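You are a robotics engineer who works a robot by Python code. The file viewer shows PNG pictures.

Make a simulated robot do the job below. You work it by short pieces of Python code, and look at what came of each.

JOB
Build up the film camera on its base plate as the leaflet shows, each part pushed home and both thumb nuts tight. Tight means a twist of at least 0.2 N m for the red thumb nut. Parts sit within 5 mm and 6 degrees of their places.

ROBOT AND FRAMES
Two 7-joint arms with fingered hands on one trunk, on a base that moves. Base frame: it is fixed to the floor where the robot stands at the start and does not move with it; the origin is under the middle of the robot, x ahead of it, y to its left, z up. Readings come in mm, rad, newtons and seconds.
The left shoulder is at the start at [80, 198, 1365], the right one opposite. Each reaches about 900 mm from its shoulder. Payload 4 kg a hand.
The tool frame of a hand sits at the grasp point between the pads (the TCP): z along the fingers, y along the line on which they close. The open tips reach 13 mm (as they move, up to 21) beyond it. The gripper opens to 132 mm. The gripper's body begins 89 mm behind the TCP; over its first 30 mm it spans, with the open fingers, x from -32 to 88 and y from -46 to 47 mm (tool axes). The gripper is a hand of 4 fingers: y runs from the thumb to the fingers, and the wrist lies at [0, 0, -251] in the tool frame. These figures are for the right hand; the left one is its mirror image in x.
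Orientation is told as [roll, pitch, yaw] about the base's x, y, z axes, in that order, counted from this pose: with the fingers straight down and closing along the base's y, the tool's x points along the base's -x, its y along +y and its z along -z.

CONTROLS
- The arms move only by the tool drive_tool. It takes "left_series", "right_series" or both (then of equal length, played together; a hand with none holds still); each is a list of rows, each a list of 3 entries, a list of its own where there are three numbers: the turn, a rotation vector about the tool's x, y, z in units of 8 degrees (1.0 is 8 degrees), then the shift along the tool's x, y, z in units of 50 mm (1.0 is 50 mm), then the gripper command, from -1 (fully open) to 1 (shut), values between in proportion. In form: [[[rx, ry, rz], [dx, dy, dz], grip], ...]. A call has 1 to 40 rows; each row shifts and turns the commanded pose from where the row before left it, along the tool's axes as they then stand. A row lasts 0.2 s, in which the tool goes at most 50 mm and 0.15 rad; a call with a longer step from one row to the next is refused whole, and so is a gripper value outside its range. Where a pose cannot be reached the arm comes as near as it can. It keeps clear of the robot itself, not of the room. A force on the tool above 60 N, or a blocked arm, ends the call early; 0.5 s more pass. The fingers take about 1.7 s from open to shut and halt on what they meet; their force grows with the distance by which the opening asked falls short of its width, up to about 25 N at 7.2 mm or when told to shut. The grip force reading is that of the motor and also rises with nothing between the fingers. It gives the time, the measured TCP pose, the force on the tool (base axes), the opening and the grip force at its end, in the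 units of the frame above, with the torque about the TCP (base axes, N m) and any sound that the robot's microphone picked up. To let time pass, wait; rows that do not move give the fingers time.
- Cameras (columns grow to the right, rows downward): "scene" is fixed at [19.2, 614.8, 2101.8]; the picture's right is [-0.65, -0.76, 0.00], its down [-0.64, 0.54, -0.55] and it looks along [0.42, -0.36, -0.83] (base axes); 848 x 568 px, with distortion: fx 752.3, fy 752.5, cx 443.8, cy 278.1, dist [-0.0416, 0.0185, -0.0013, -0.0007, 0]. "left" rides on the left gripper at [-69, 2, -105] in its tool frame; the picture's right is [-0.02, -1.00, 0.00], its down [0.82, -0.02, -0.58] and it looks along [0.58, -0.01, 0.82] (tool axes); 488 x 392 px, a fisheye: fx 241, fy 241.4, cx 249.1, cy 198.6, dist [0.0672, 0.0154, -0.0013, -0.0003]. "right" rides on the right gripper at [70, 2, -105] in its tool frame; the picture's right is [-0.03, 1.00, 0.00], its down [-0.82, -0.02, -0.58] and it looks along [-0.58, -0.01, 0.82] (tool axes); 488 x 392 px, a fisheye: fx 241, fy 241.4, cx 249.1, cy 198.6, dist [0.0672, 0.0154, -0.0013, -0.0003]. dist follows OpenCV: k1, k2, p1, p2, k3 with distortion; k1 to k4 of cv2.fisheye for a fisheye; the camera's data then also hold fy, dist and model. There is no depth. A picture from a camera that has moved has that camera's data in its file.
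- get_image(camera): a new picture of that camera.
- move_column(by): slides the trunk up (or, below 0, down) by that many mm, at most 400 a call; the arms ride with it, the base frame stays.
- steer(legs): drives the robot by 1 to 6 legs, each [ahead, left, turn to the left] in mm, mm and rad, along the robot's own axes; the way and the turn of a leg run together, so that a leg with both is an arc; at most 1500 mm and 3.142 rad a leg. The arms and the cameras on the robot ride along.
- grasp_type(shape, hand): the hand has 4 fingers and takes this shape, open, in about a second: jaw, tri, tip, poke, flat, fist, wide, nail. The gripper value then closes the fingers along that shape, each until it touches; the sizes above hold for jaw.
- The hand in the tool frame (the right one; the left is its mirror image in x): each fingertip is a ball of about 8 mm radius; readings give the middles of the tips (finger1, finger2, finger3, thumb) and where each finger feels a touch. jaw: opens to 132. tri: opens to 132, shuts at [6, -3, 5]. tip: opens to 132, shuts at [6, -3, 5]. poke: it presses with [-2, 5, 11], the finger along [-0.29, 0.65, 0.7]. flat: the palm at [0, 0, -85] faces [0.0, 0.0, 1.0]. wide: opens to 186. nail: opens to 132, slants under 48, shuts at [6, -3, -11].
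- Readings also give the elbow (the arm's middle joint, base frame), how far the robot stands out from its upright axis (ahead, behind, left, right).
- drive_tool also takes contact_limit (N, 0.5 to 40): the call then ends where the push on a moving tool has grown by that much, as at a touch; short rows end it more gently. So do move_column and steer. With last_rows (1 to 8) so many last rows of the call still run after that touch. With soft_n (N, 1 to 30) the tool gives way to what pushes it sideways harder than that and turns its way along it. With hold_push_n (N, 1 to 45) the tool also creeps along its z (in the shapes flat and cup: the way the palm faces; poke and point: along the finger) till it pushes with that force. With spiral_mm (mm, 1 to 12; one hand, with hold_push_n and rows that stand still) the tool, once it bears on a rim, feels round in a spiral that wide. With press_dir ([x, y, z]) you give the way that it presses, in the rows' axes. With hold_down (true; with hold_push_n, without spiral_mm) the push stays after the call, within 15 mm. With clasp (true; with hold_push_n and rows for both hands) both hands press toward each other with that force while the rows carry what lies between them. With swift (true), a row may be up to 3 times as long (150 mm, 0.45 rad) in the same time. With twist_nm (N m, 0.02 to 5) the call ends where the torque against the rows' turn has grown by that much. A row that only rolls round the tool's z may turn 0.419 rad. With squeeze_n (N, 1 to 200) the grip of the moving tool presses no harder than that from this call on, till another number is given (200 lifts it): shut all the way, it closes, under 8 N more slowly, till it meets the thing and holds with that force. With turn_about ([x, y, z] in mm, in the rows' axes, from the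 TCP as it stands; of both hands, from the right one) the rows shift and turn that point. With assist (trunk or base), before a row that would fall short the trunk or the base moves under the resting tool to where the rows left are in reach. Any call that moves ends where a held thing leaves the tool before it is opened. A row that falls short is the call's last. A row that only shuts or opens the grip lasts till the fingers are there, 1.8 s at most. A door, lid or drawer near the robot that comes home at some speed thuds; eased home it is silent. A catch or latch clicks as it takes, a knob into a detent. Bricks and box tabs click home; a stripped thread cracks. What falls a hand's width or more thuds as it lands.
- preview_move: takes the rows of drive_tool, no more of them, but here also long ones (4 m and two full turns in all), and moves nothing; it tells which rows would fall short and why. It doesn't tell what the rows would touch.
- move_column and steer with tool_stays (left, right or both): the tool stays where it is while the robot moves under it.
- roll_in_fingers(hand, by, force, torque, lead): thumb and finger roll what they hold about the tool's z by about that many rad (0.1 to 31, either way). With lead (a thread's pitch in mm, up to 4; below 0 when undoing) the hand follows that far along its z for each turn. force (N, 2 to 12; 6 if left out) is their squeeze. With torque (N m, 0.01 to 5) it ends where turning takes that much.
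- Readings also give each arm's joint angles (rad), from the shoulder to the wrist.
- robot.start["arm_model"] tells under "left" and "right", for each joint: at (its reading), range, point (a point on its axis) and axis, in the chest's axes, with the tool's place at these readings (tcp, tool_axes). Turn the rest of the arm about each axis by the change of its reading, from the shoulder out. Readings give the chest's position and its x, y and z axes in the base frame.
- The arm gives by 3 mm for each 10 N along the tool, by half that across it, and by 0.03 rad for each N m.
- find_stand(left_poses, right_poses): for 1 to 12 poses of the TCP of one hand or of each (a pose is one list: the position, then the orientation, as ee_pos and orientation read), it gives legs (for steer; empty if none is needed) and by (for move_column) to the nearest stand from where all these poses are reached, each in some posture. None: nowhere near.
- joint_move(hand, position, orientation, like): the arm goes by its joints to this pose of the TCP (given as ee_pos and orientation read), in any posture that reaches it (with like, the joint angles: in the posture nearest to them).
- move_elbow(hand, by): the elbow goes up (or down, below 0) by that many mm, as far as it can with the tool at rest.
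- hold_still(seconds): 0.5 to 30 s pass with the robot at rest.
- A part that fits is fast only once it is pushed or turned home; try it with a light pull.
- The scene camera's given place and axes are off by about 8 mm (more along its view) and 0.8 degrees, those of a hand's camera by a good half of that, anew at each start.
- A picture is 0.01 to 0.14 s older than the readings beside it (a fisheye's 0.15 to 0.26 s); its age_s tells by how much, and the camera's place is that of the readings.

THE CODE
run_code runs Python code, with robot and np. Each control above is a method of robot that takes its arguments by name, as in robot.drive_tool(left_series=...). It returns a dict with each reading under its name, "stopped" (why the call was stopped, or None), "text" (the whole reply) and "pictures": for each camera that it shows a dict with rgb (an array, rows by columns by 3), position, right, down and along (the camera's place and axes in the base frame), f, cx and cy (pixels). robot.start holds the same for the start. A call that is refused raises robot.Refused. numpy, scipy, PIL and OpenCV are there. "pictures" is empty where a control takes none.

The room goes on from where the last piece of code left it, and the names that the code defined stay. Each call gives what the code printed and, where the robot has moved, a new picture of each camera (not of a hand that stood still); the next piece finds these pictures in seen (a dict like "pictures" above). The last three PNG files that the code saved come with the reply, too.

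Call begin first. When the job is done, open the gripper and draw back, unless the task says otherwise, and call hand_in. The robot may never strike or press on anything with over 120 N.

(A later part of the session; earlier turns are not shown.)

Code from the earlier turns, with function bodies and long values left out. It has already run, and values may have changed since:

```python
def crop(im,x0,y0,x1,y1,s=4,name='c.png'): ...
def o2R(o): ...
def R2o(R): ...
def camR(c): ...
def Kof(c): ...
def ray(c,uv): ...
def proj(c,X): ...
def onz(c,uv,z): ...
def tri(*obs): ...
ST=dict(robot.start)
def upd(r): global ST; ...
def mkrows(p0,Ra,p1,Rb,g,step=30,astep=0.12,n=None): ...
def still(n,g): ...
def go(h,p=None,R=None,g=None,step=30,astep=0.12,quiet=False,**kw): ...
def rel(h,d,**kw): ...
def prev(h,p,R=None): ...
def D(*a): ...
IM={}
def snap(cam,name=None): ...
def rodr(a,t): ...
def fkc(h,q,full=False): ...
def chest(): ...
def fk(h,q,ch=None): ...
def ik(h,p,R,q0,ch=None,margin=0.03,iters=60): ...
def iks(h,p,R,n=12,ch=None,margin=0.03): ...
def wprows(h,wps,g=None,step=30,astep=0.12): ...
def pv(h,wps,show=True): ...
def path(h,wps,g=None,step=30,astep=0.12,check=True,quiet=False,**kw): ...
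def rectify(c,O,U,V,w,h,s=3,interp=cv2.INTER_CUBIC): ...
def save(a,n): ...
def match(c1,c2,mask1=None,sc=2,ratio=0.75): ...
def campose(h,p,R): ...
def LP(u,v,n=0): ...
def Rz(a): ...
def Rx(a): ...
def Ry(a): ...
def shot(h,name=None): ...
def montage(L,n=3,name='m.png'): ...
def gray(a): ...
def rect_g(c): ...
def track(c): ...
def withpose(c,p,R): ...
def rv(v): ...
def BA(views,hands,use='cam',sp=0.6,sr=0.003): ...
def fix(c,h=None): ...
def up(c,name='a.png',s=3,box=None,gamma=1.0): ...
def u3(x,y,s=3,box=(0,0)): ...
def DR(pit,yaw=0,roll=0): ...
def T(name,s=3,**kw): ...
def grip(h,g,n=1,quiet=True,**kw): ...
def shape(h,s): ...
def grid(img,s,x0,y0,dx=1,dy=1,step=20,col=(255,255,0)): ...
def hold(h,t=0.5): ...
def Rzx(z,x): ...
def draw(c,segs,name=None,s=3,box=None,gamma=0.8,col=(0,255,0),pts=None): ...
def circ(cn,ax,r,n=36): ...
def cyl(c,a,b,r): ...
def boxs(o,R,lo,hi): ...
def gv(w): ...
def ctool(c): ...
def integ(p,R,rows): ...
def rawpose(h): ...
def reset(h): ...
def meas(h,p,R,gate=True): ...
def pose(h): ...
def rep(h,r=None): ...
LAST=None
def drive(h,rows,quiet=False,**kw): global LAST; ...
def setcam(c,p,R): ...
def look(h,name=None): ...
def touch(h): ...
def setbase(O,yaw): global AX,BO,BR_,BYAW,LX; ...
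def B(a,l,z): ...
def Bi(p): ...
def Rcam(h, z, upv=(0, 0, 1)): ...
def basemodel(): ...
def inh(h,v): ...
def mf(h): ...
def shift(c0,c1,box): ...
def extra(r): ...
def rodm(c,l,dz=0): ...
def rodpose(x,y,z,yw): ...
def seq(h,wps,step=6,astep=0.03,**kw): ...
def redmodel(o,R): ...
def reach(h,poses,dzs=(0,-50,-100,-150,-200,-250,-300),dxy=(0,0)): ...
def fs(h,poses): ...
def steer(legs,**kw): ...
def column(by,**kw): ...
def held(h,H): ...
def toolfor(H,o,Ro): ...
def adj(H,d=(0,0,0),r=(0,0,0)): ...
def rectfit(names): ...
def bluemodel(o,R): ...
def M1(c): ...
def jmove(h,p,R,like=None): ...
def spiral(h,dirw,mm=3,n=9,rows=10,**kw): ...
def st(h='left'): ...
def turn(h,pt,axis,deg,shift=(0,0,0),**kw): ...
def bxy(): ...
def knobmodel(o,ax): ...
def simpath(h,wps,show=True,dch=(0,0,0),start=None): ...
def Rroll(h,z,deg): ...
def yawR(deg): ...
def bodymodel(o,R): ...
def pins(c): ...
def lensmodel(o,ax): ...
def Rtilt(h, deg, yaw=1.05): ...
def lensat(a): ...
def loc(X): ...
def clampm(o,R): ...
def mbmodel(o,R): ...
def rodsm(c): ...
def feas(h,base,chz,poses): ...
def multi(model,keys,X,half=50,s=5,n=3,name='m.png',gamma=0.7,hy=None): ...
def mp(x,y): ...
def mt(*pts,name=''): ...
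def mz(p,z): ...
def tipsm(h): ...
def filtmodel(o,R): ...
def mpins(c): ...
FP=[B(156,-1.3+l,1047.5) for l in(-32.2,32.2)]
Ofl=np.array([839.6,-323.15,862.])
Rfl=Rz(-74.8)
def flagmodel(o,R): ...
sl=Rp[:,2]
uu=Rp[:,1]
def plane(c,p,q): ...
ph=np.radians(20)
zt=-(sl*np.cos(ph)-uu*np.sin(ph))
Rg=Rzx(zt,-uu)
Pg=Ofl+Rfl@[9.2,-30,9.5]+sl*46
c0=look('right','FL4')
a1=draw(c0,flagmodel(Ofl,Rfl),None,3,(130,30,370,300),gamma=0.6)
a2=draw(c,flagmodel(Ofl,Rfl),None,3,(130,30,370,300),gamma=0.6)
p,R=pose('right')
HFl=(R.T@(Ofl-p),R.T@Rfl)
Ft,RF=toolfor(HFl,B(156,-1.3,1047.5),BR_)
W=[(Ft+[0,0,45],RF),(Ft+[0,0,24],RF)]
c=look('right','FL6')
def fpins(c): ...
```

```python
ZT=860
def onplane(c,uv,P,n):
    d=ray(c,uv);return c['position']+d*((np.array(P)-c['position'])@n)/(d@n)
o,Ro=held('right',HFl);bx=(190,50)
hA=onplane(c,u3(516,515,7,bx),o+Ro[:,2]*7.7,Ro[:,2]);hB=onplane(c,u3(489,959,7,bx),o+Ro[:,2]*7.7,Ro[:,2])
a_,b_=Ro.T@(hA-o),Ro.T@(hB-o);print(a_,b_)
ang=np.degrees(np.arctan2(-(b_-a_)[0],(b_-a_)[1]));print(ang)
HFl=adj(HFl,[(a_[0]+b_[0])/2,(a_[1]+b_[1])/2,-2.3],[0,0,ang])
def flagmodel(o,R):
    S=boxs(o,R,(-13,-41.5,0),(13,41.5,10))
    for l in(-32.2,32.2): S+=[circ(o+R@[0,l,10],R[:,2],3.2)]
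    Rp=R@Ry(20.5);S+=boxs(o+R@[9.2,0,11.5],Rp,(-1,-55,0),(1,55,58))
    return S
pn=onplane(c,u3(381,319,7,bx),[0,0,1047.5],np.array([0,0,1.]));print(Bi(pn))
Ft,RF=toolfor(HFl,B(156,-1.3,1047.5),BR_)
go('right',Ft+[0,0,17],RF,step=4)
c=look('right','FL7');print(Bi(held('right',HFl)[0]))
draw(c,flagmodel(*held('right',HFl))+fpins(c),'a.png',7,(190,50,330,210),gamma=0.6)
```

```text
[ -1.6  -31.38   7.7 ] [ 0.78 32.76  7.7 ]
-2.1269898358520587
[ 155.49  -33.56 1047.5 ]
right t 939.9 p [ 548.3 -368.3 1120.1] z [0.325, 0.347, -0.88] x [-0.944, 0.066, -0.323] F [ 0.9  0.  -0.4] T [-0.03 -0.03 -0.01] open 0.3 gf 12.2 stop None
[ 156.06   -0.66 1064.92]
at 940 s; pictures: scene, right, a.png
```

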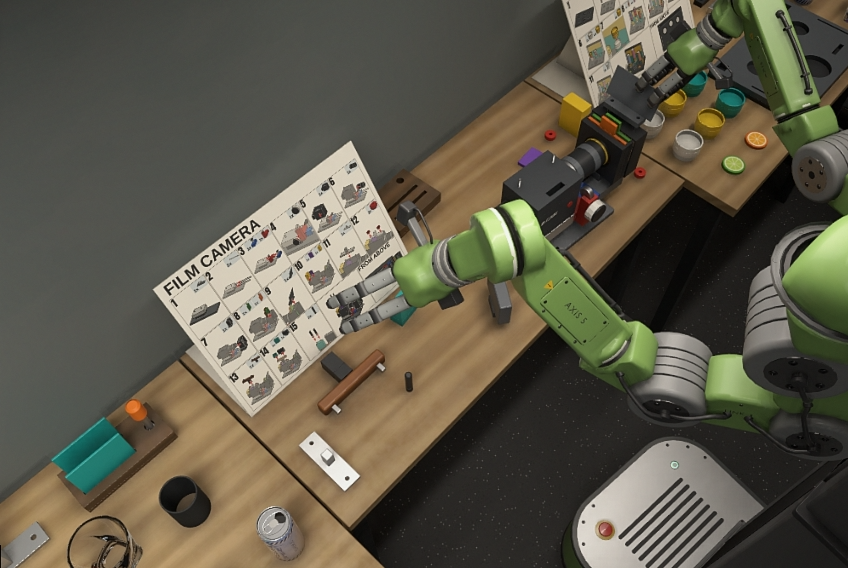

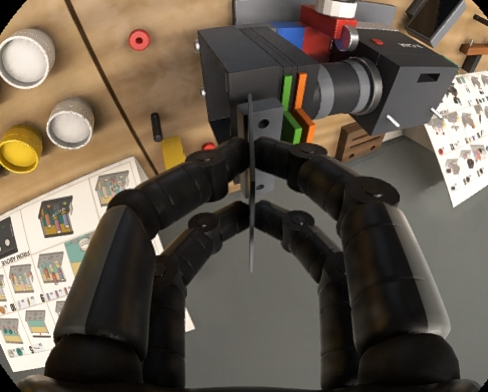

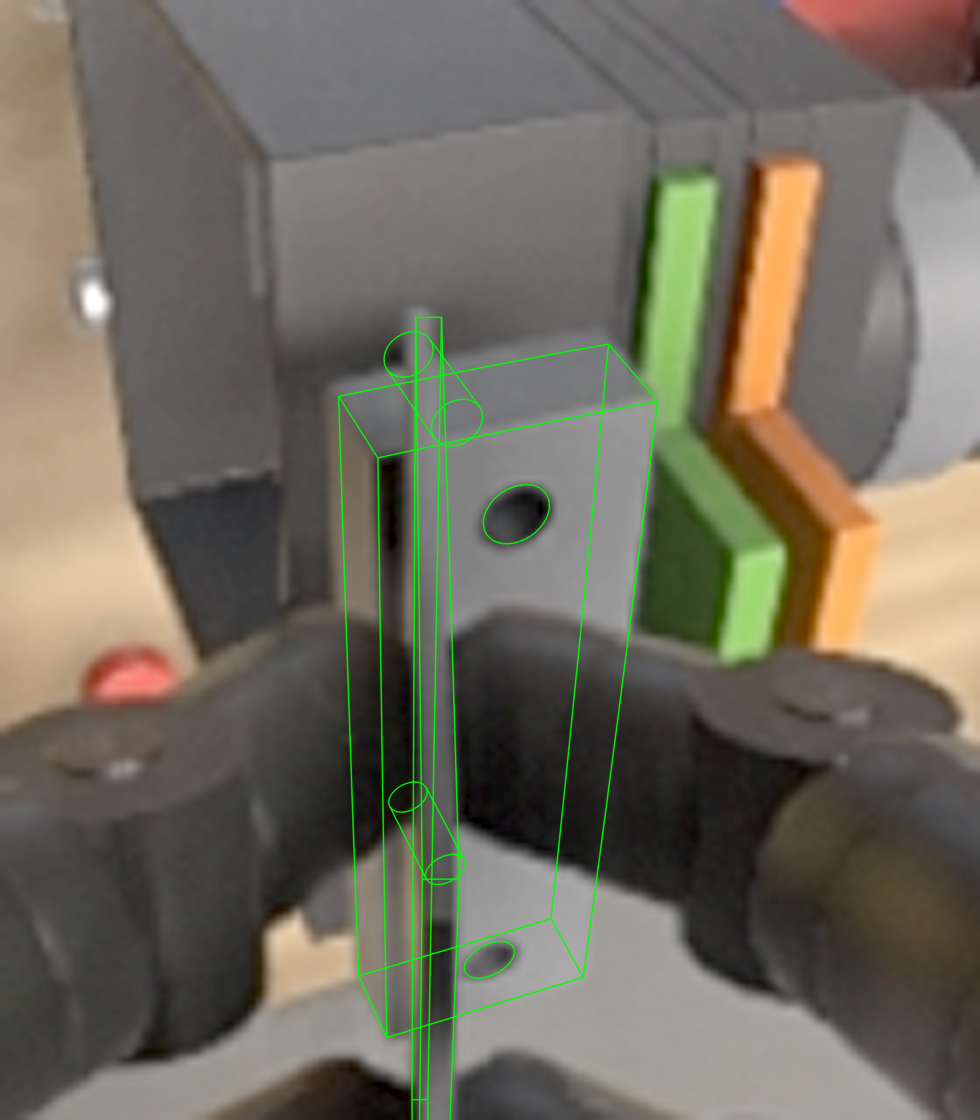

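```python
rel('right',-LX*0.6-AX*0.3)
rel('right',[0,0,-20],step=1.5,contact_limit=3);mf('right')
c=look('right','FL8');print(Bi(held('right',HFl)[0]))
draw(c,flagmodel(*held('right',HFl))+fpins(c),'a.png',7,(190,50,330,210),gamma=0.6)
```

```text
right t 940.7 p [ 548.2 -367.9 1120.2] z [0.325, 0.345, -0.88] x [-0.944, 0.066, -0.323] F [ 0.1 -0.4 -0.4] T [-0.01  0.02  0.02] open 0.3 gf 12.0 stop None
right t 942.5 p [ 546.5 -368.1 1114.9] z [0.326, 0.344, -0.881] x [-0.944, 0.065, -0.324] F [-0.8 -0.5  0.4] T [ 0.03 -0.04 -0.03] open 0.3 gf 12.0 stop stopped in row 7 (right hand): the force on the tool changed by as much as was asked; the commanded pose now lies on the row's line, as far along as the tool got
meanF [ 0.3  -0.33  0.85] T [-0.02 -0.01  0.01] B [ 182.2  -32.1 1114.9]
[ 156.27   -2.95 1059.21]
at 944 s; pictures: scene, right, a.png
```

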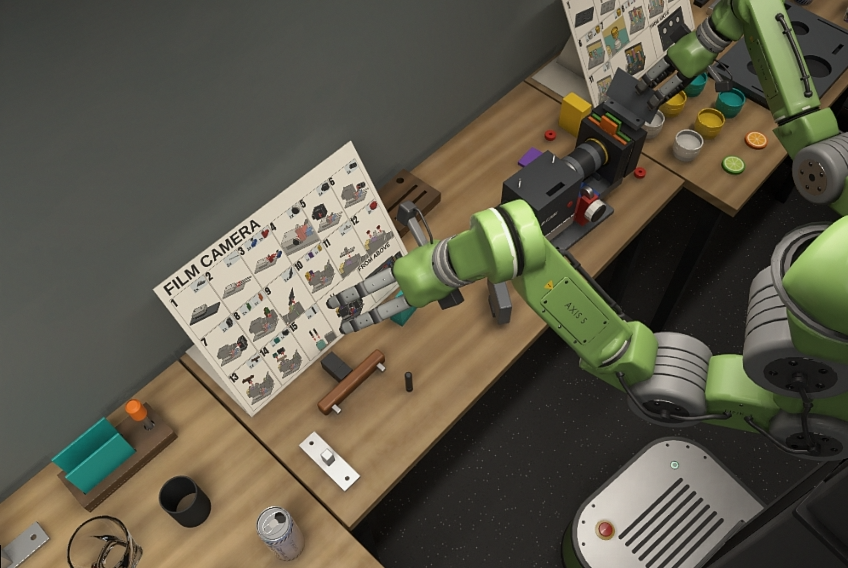

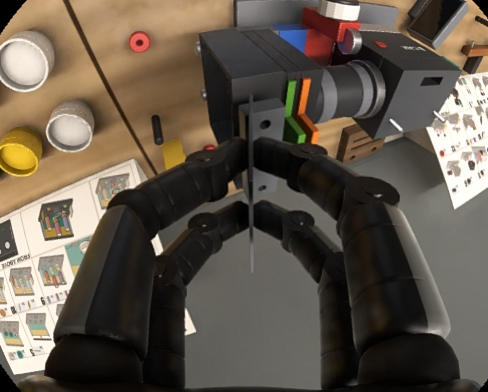

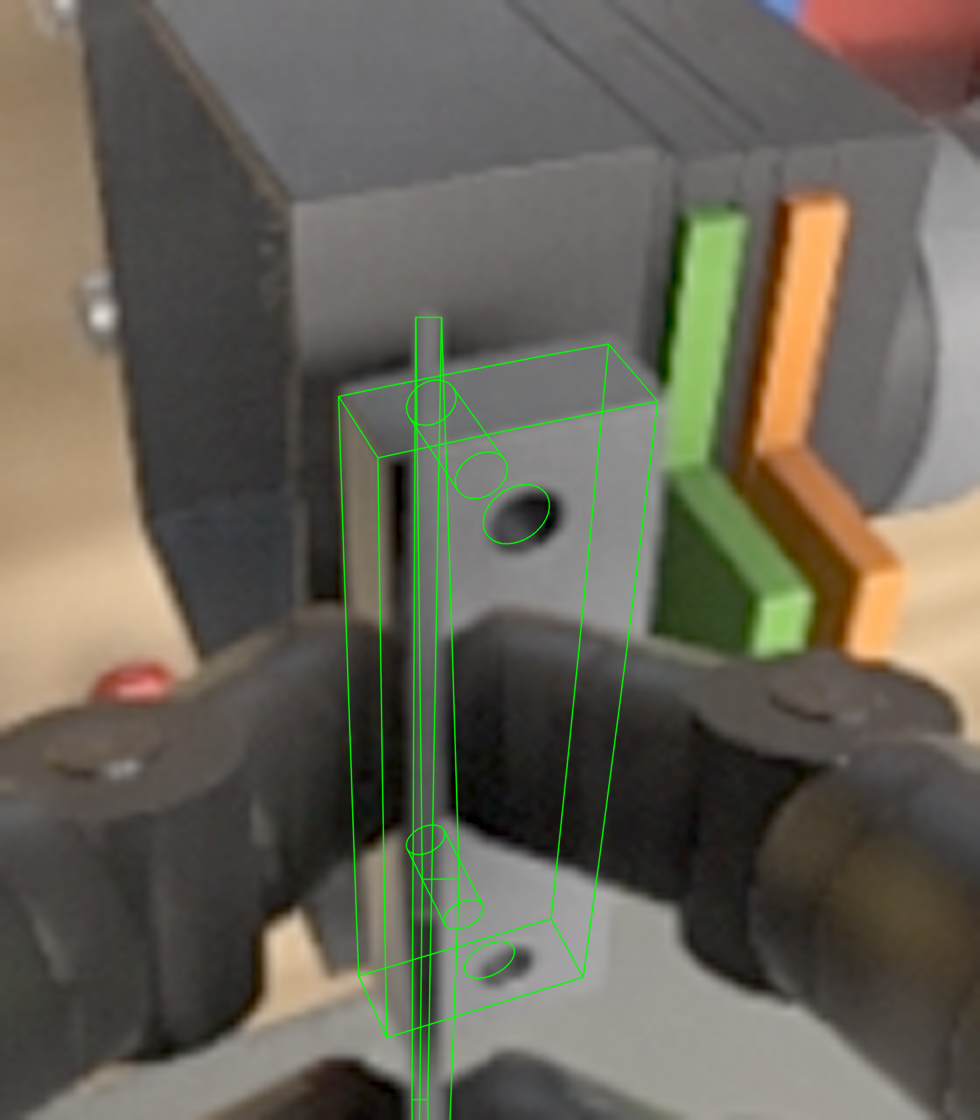

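```python
zz=np.array([0,0,1.])
for k,pts in [('FL6',[(224,125),(585,66)]),('FL7',[(272,160),(625,108)]),('FL8',[(293,205),(655,148)])]:
    print(k,[np.round(Bi(onplane(IM[k],u3(*q,7,bx),[0,0,1047.5],zz)),1) for q in pts])
for zt_ in (1069.5,1071):
    print([np.round(Bi(onplane(IM['FL8'],u3(*q,7,bx),[0,0,zt_],zz)),1) for q in [(527,520),(506,966)]])
print([np.round(Bi(onplane(IM['FL7'],u3(*q,7,bx),[0,0,1075],zz)),1) for q in [(517,514),(489,960)]])
```

```text
FL6 [array([ 169.1,  -57.3, 1047.5]), array([ 134.2,  -56.7, 1047.5])]
FL7 [array([ 168.9,  -56.9, 1047.5]), array([ 134.2,  -56.9, 1047.5])]
FL8 [array([ 169.1,  -57.3, 1047.5]), array([ 134. ,  -57.5, 1047.5])]
[array([ 155.2,  -34.5, 1069.5]), array([ 154.1,   31.1, 1069.5])]
[array([ 156. ,  -35.7, 1071. ]), array([ 154.8,   29. , 1071. ])]
[array([ 156. ,  -32.9, 1075. ]), array([ 156.1,   31.5, 1075. ])]
at 944 s; pictures: none, as the robot has not moved
```

```python
rel('right',[0,0,1.0],quiet=True)
grip('right',1,3,squeeze_n=200,quiet=False)
rel('right',LX*0.9+AX*0.3)
rel('right',[0,0,-14],step=1.5,contact_limit=4);mf('right')
c=look('right','FL9');print(Bi(held('right',HFl)[0]))
draw(c,flagmodel(*held('right',HFl))+fpins(c),'a.png',7,(190,50,330,210),gamma=0.6)
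```

```text
right t 944.7 p [ 546.4 -368.  1116. ] z [0.326, 0.343, -0.881] x [-0.944, 0.065, -0.324] F [ 0.7  0.1 -1.1] T [0.   0.02 0.  ] open 0.3 gf 24.9 stop None
right t 945.0 p [ 547.2 -368.1 1116.2] z [0.326, 0.343, -0.881] x [-0.944, 0.065, -0.324] F [-0.5  0.3 -0.4] T [0.   0.05 0.  ] open 0.3 gf 24.9 stop None
right t 946.5 p [ 546.8 -368.2 1114.4] z [0.326, 0.344, -0.881] x [-0.944, 0.065, -0.324] F [-0.3  0.   0.1] T [-0.01 -0.04  0.04] open 0.3 gf 25.6 stop stopped in row 5 (right hand): the force on the tool changed by as much as was asked; the commanded pose now lies on the row's line, as far along as the tool got
meanF [ 0.39 -0.33  0.75] T [ 0.03 -0.02 -0.02] B [ 182.3  -31.8 1114.4]
[ 156.75   -1.86 1059.  ]
at 947 s; pictures: scene, a.png
```

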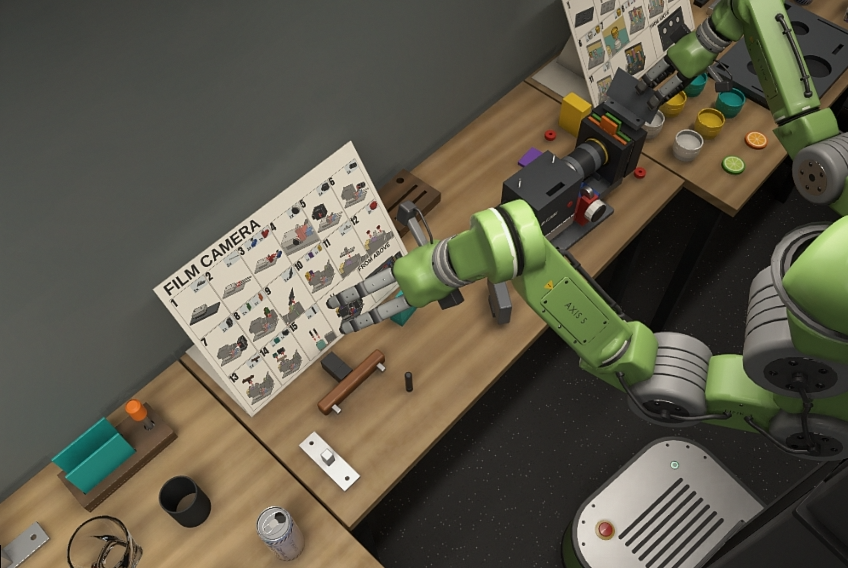

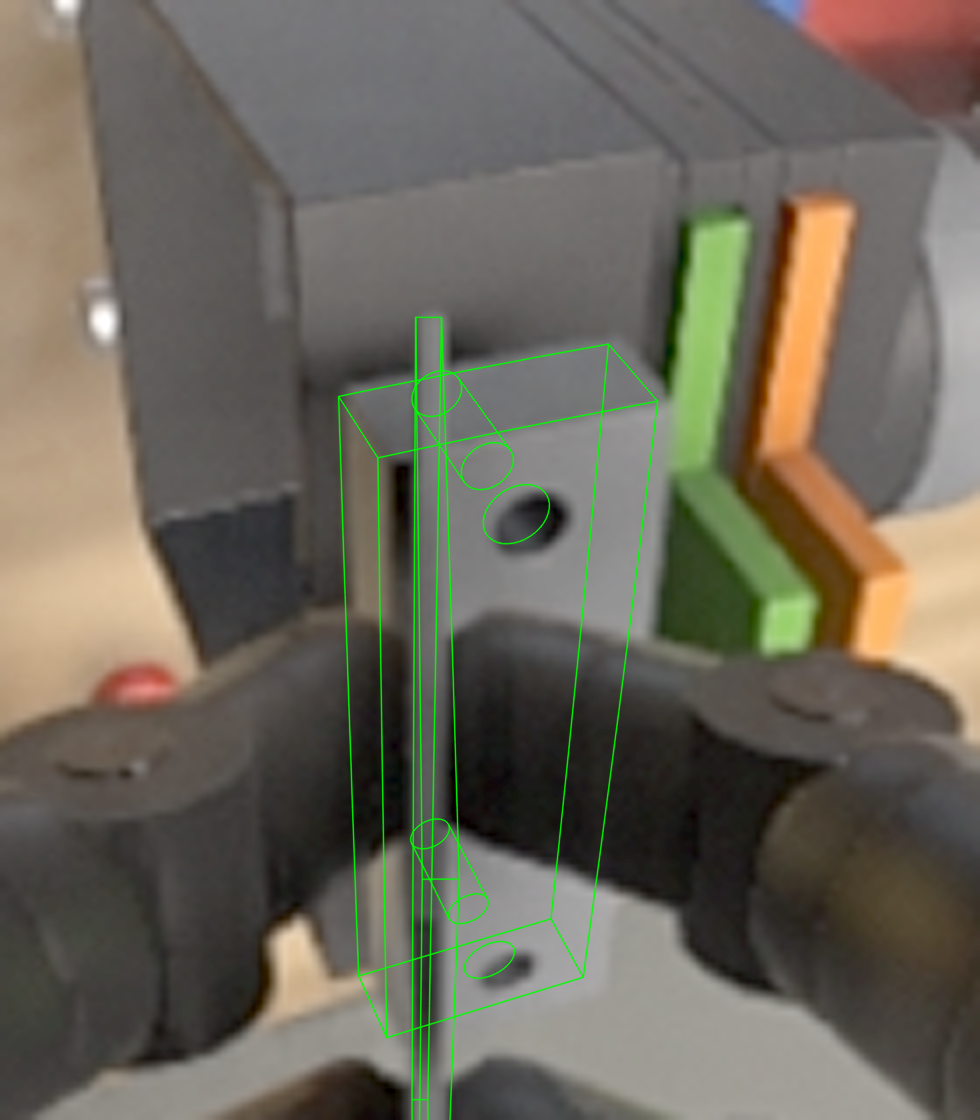

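```python
from scipy.optimize import least_squares, brentq
def holes_from(c,pa,pb,sp=64.4,s=7,bx=bx):
    f=lambda z:[onplane(c,u3(*q,s,bx),[0,0,z],zz) for q in (pa,pb)]
    z=brentq(lambda z:np.linalg.norm(f(z)[0]-f(z)[1])-sp,c['position'][2]-200,c['position'][2]-40);return [np.round(Bi(x),1) for x in f(z)]
print(holes_from(IM['FL9'],(531,523),(508,968)),[np.round(Bi(onplane(IM['FL9'],u3(*q,7,bx),[0,0,1047.5],zz)),1) for q in [(294,208),(660,151)]])
rel('right',[0,0,4])
c=look('right','FL10');print(Bi(held('right',HFl)[0]))
draw(c,flagmodel(*held('right',HFl))+fpins(c),'a.png',7,(190,50,330,210),gamma=0.6)
up(c,'b.png',7,(190,50,330,210),gamma=0.6)
```

```text
[array([ 156.4,  -35. , 1071.6]), array([ 155.4,   29.4, 1071.6])] [array([ 169.5,  -56.1, 1047.5]), array([ 134.1,  -56.2, 1047.5])]
right t 948.0 p [ 547.4 -368.4 1117.8] z [0.326, 0.343, -0.881] x [-0.944, 0.065, -0.324] F [ 0.5 -0.1 -0.7] T [-0.03 -0.01 -0.01] open 0.3 gf 25.0 stop None
[ 156.83   -1.79 1062.47]
at 949 s; pictures: scene, a.png, b.png
```

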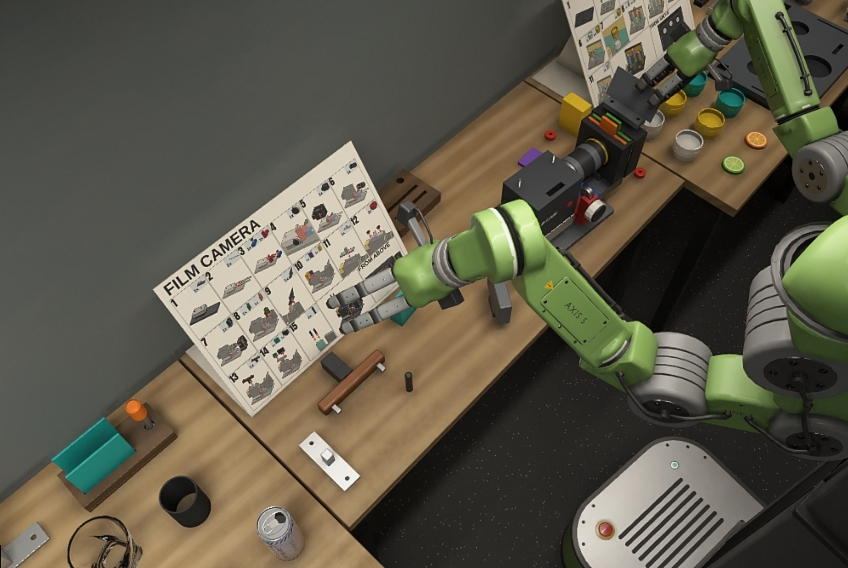

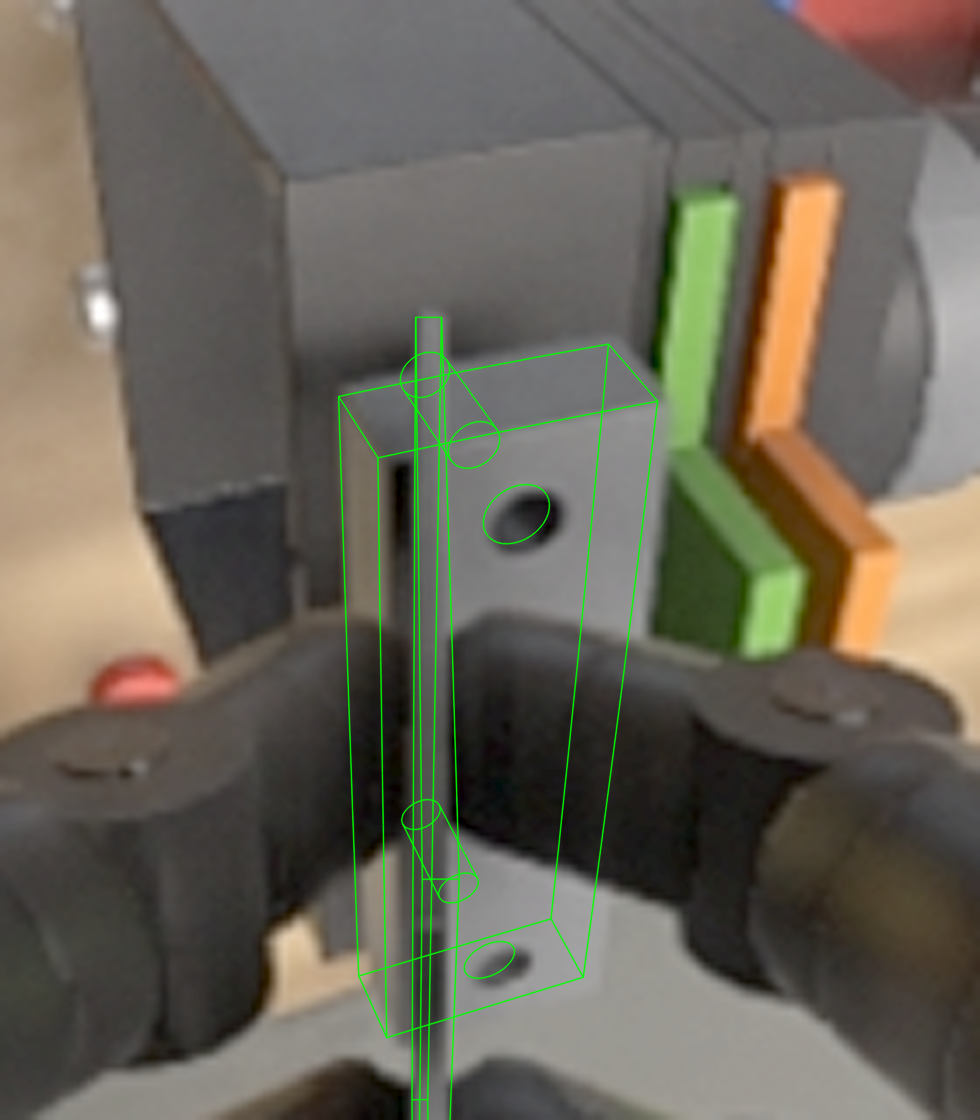

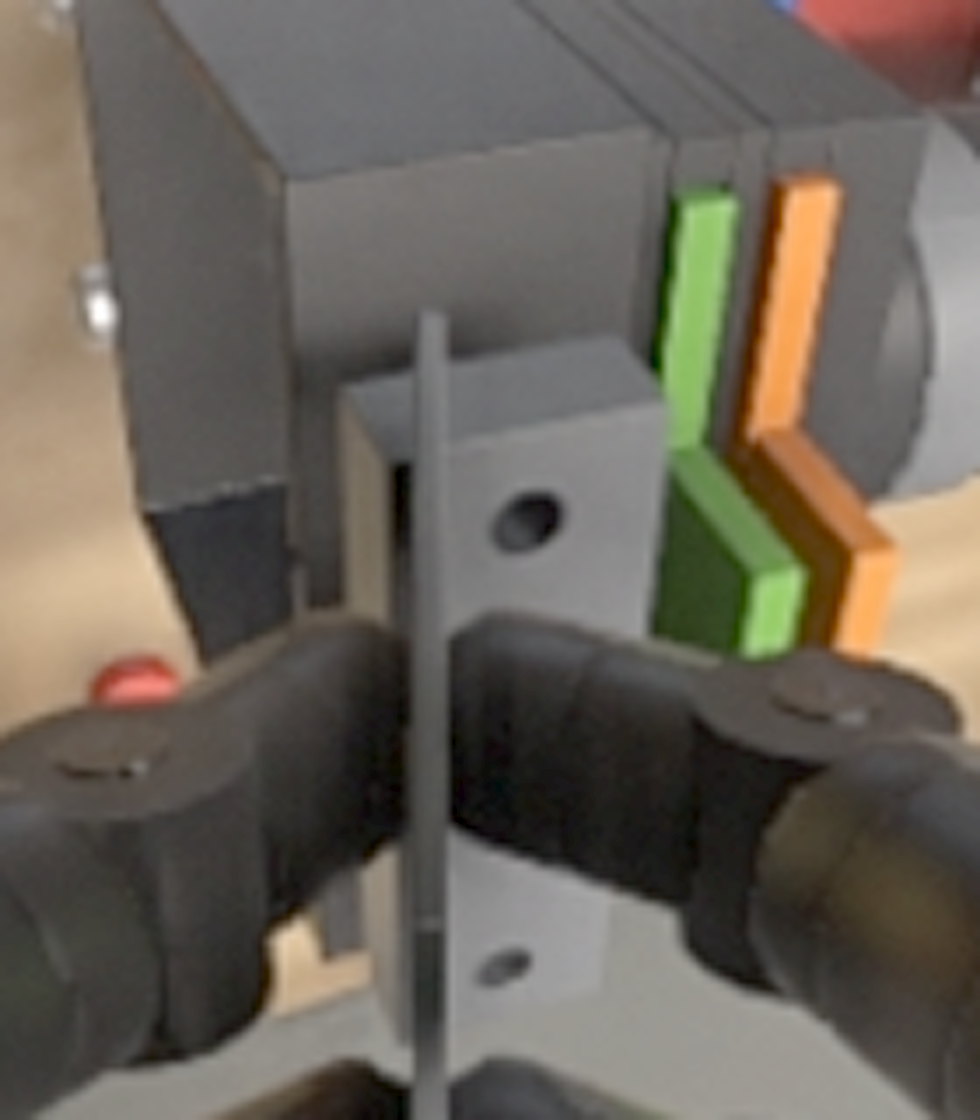

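```python
turn('right',held('right',HFl)[0],zz,-0.9,shift=LX*2.3+AX*0.4)
rel('right',[0,0,-18],step=1.5,contact_limit=4);mf('right')
c=look('right','FL11');print(Bi(held('right',HFl)[0]))
draw(c,flagmodel(*held('right',HFl))+fpins(c),'a.png',7,(190,50,330,210),gamma=0.6)
```

```text
right t 949.0 p [ 549.2 -368.5 1117.9] z [0.335, 0.342, -0.878] x [-0.941, 0.085, -0.327] F [ 0.2  0.  -1.4] T [0.01 0.06 0.  ] open 0.3 gf 25.5 stop None
right t 951.7 p [ 548.9 -368.3 1100.7] z [0.336, 0.342, -0.877] x [-0.941, 0.084, -0.328] F [ 0.3 -0.7  1.7] T [-0.01 -0.01 -0.03] open 0.3 gf 25.4 stop None
meanF [-0.03 -0.6   2.98] T [ 0.02  0.03 -0.02] B [ 182.5  -29.7 1100.7]
[ 156.89    0.86 1046.14]
at 953 s; pictures: scene, right, a.png
```

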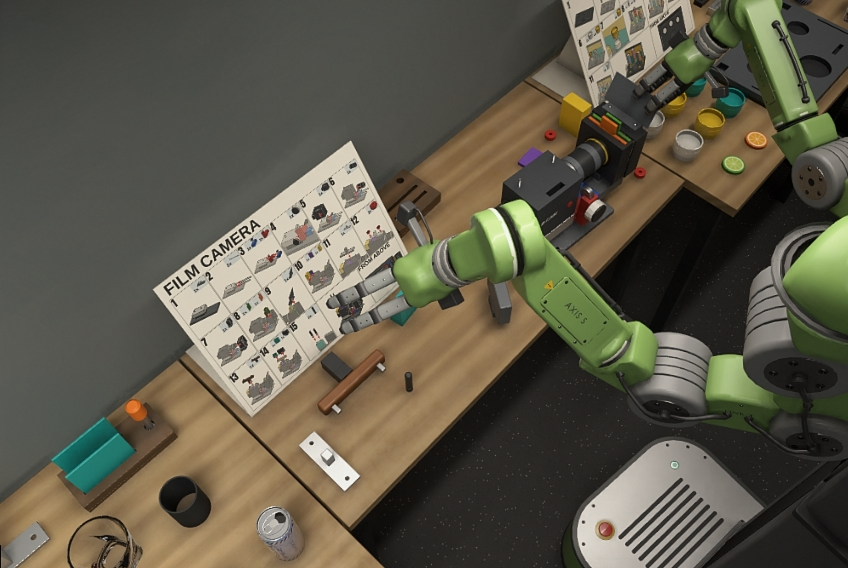

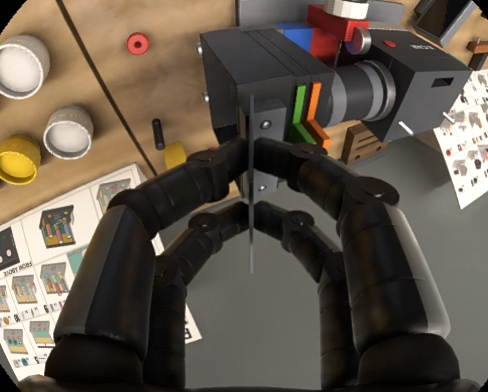

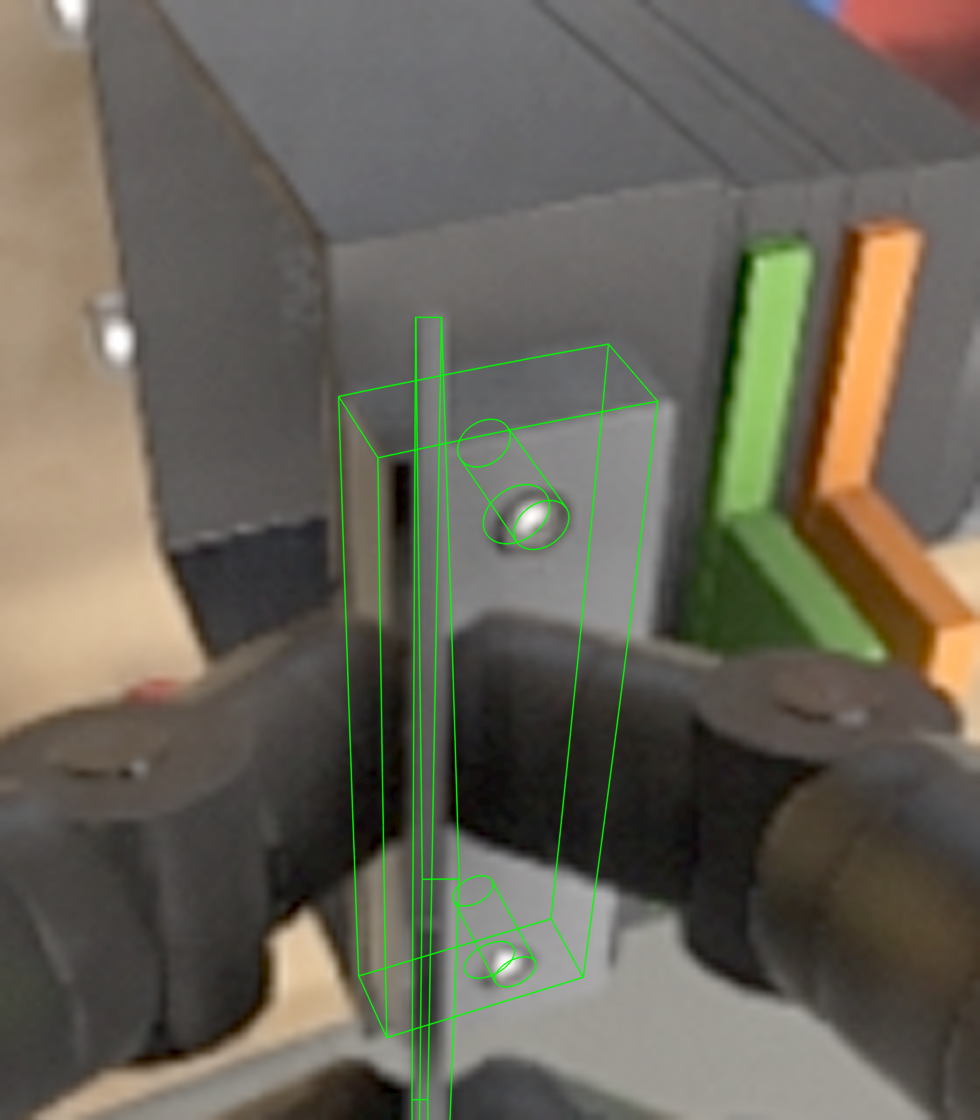

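```python
rel('right',[0,0,-3.5],step=1.2,contact_limit=9);mf('right')
c=look('right');a1=up(c,None,5,(190,50,330,210),gamma=0.6)
rel('right',[0,0,2.0]);mf('right')
```

```text
right t 953.6 p [ 548.6 -368.5 1100.6] z [0.339, 0.342, -0.876] x [-0.94, 0.083, -0.331] F [-0.5 -1.7  8.8] T [ 0.04  0.03 -0.01] open 0.3 gf 25.2 stop None
meanF [-0.14 -1.15  7.9 ] T [ 0.05 -0.01  0.02] B [ 182.7  -30.  1100.6]
right t 955.1 p [ 548.7 -368.7 1102.5] z [0.338, 0.344, -0.876] x [-0.94, 0.083, -0.33] F [-0.5 -1.8  4.1] T [ 0.    0.03 -0.01] open 0.3 gf 24.6 stop None
meanF [-0.57 -0.54  3.58] T [-0.02 -0.01 -0.04] B [ 182.9  -30.  1102.5]
at 956 s; pictures: scene
```

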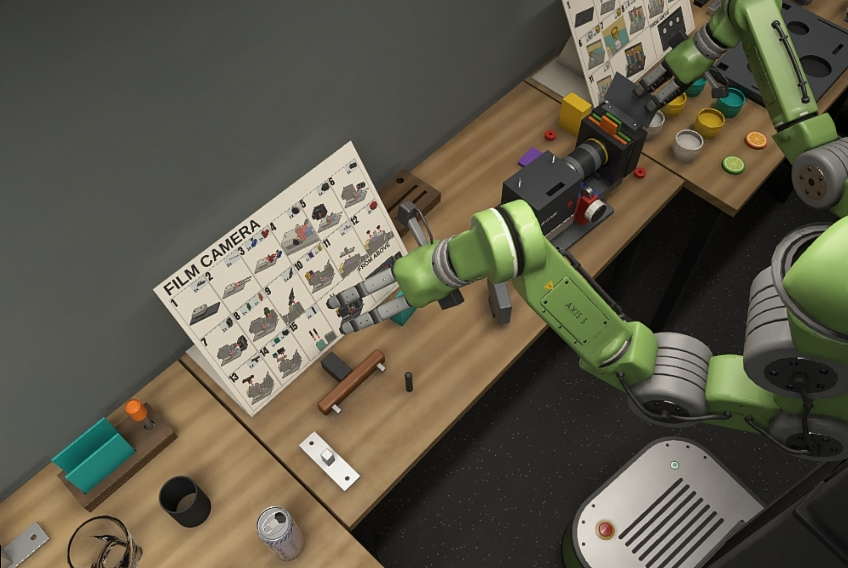

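```python
rel('right',[0,0,-6],step=1.2,contact_limit=13);mf('right')
F=mf('right')
rel('right',[0,0,max(0,(F[2]-1)*0.33)]);mf('right')
grip('right',gv(30));grip('right',gv(30),2)
R=pose('right')[1]
rel('right',-R[:,2]*45,step=8,contact_limit=3)
c=look('right','FL12')
draw(c,flagmodel(B(155.8,-1.3,1048.5),BR_),'a.png',5,(150,30,370,230),gamma=0.6)
```

```text
right t 956.9 p [ 547.8 -368.7 1101.2] z [0.341, 0.343, -0.875] x [-0.939, 0.087, -0.332] F [ 0.8 -1.7 12.5] T [ 0.08 -0.02 -0.01] open 0.3 gf 24.9 stop None
meanF [-0.04 -1.78 13.42] T [0.06 0.   0.  ] B [ 182.9  -30.8 1101.2]
meanF [ 0.19 -1.84 13.79] T [ 0.07  0.01 -0.04] B [ 182.9  -30.8 1101.2]
right t 958.5 p [ 548.7 -368.7 1101.5] z [0.335, 0.345, -0.877] x [-0.941, 0.085, -0.327] F [ 0.1 -0.5  7.5] T [ 0.02 -0.04  0.  ] open 0.3 gf 24.7 stop None
meanF [ 0.27 -1.05  6.88] T [ 0.05 -0.02 -0.02] B [ 182.9  -30.  1101.5]
right t 963.5 p [ 534.  -384.3 1138.9] z [0.334, 0.344, -0.878] x [-0.942, 0.086, -0.325] F [0.5 0.  0.5] T [-0.01  0.02  0.01] open 31.4 gf 0.0 stop None
at 964 s; pictures: scene, right, a.png
```

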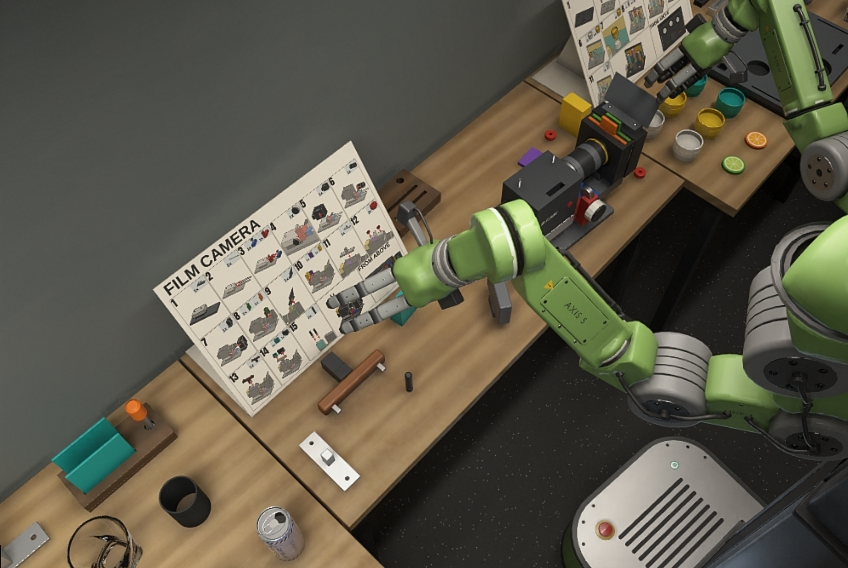

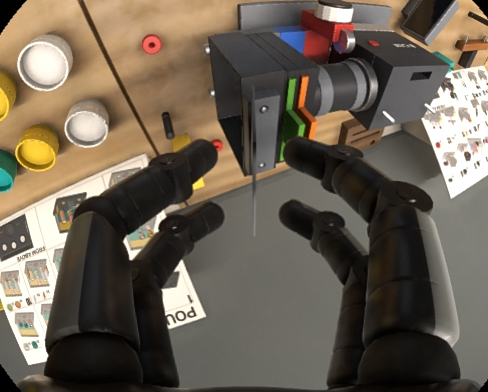

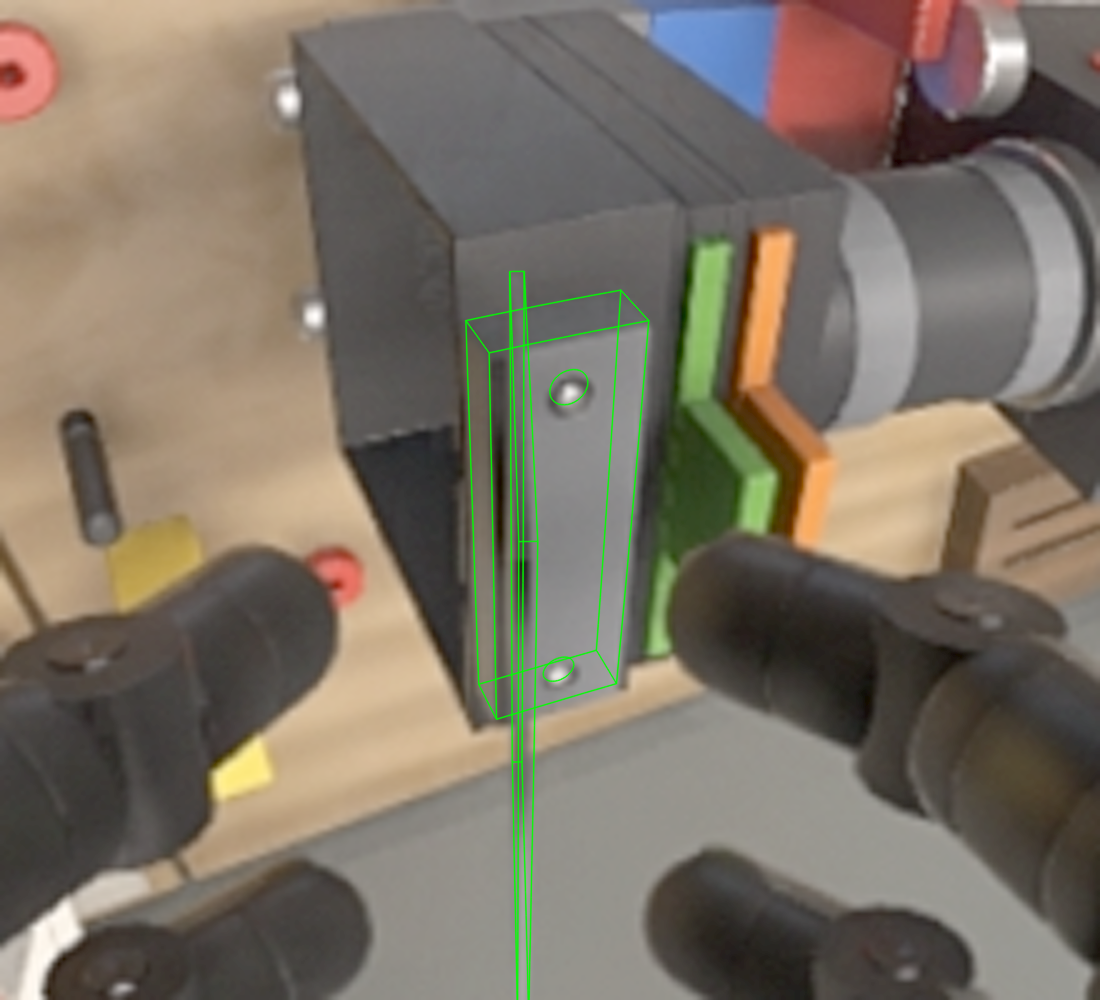

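```python
Oc=np.array([722.1,-268.3,867.0]);Rc=Rz(-78.2)   # x along the length toward -y
def cardmodel(o,R): return boxs(o,R,(-27.9,-19.4,-CT),(27.9,19.4,0))
CT=8
multi(cardmodel(Oc,Rc),['FL1','FL2','FL3','FL4','MB11','MB8'],Oc,half=50,s=5,n=3,gamma=0.8)
Oy=np.array([732.7,-405.8,940.8]);Ry_=Rz(3)
def batmodel(o,R): return boxs(o,R,(-28.3,-15.3,-81),(28.3,15.3,0))
multi(batmodel(Oy,Ry_),['FL1','FL2','MB6','MB7','MB11','S4'],Oy+[0,0,-30],half=65,s=4,n=3,gamma=0.9,name='b.png')
```

```text
at 964 s; pictures: m.png, b.png
```

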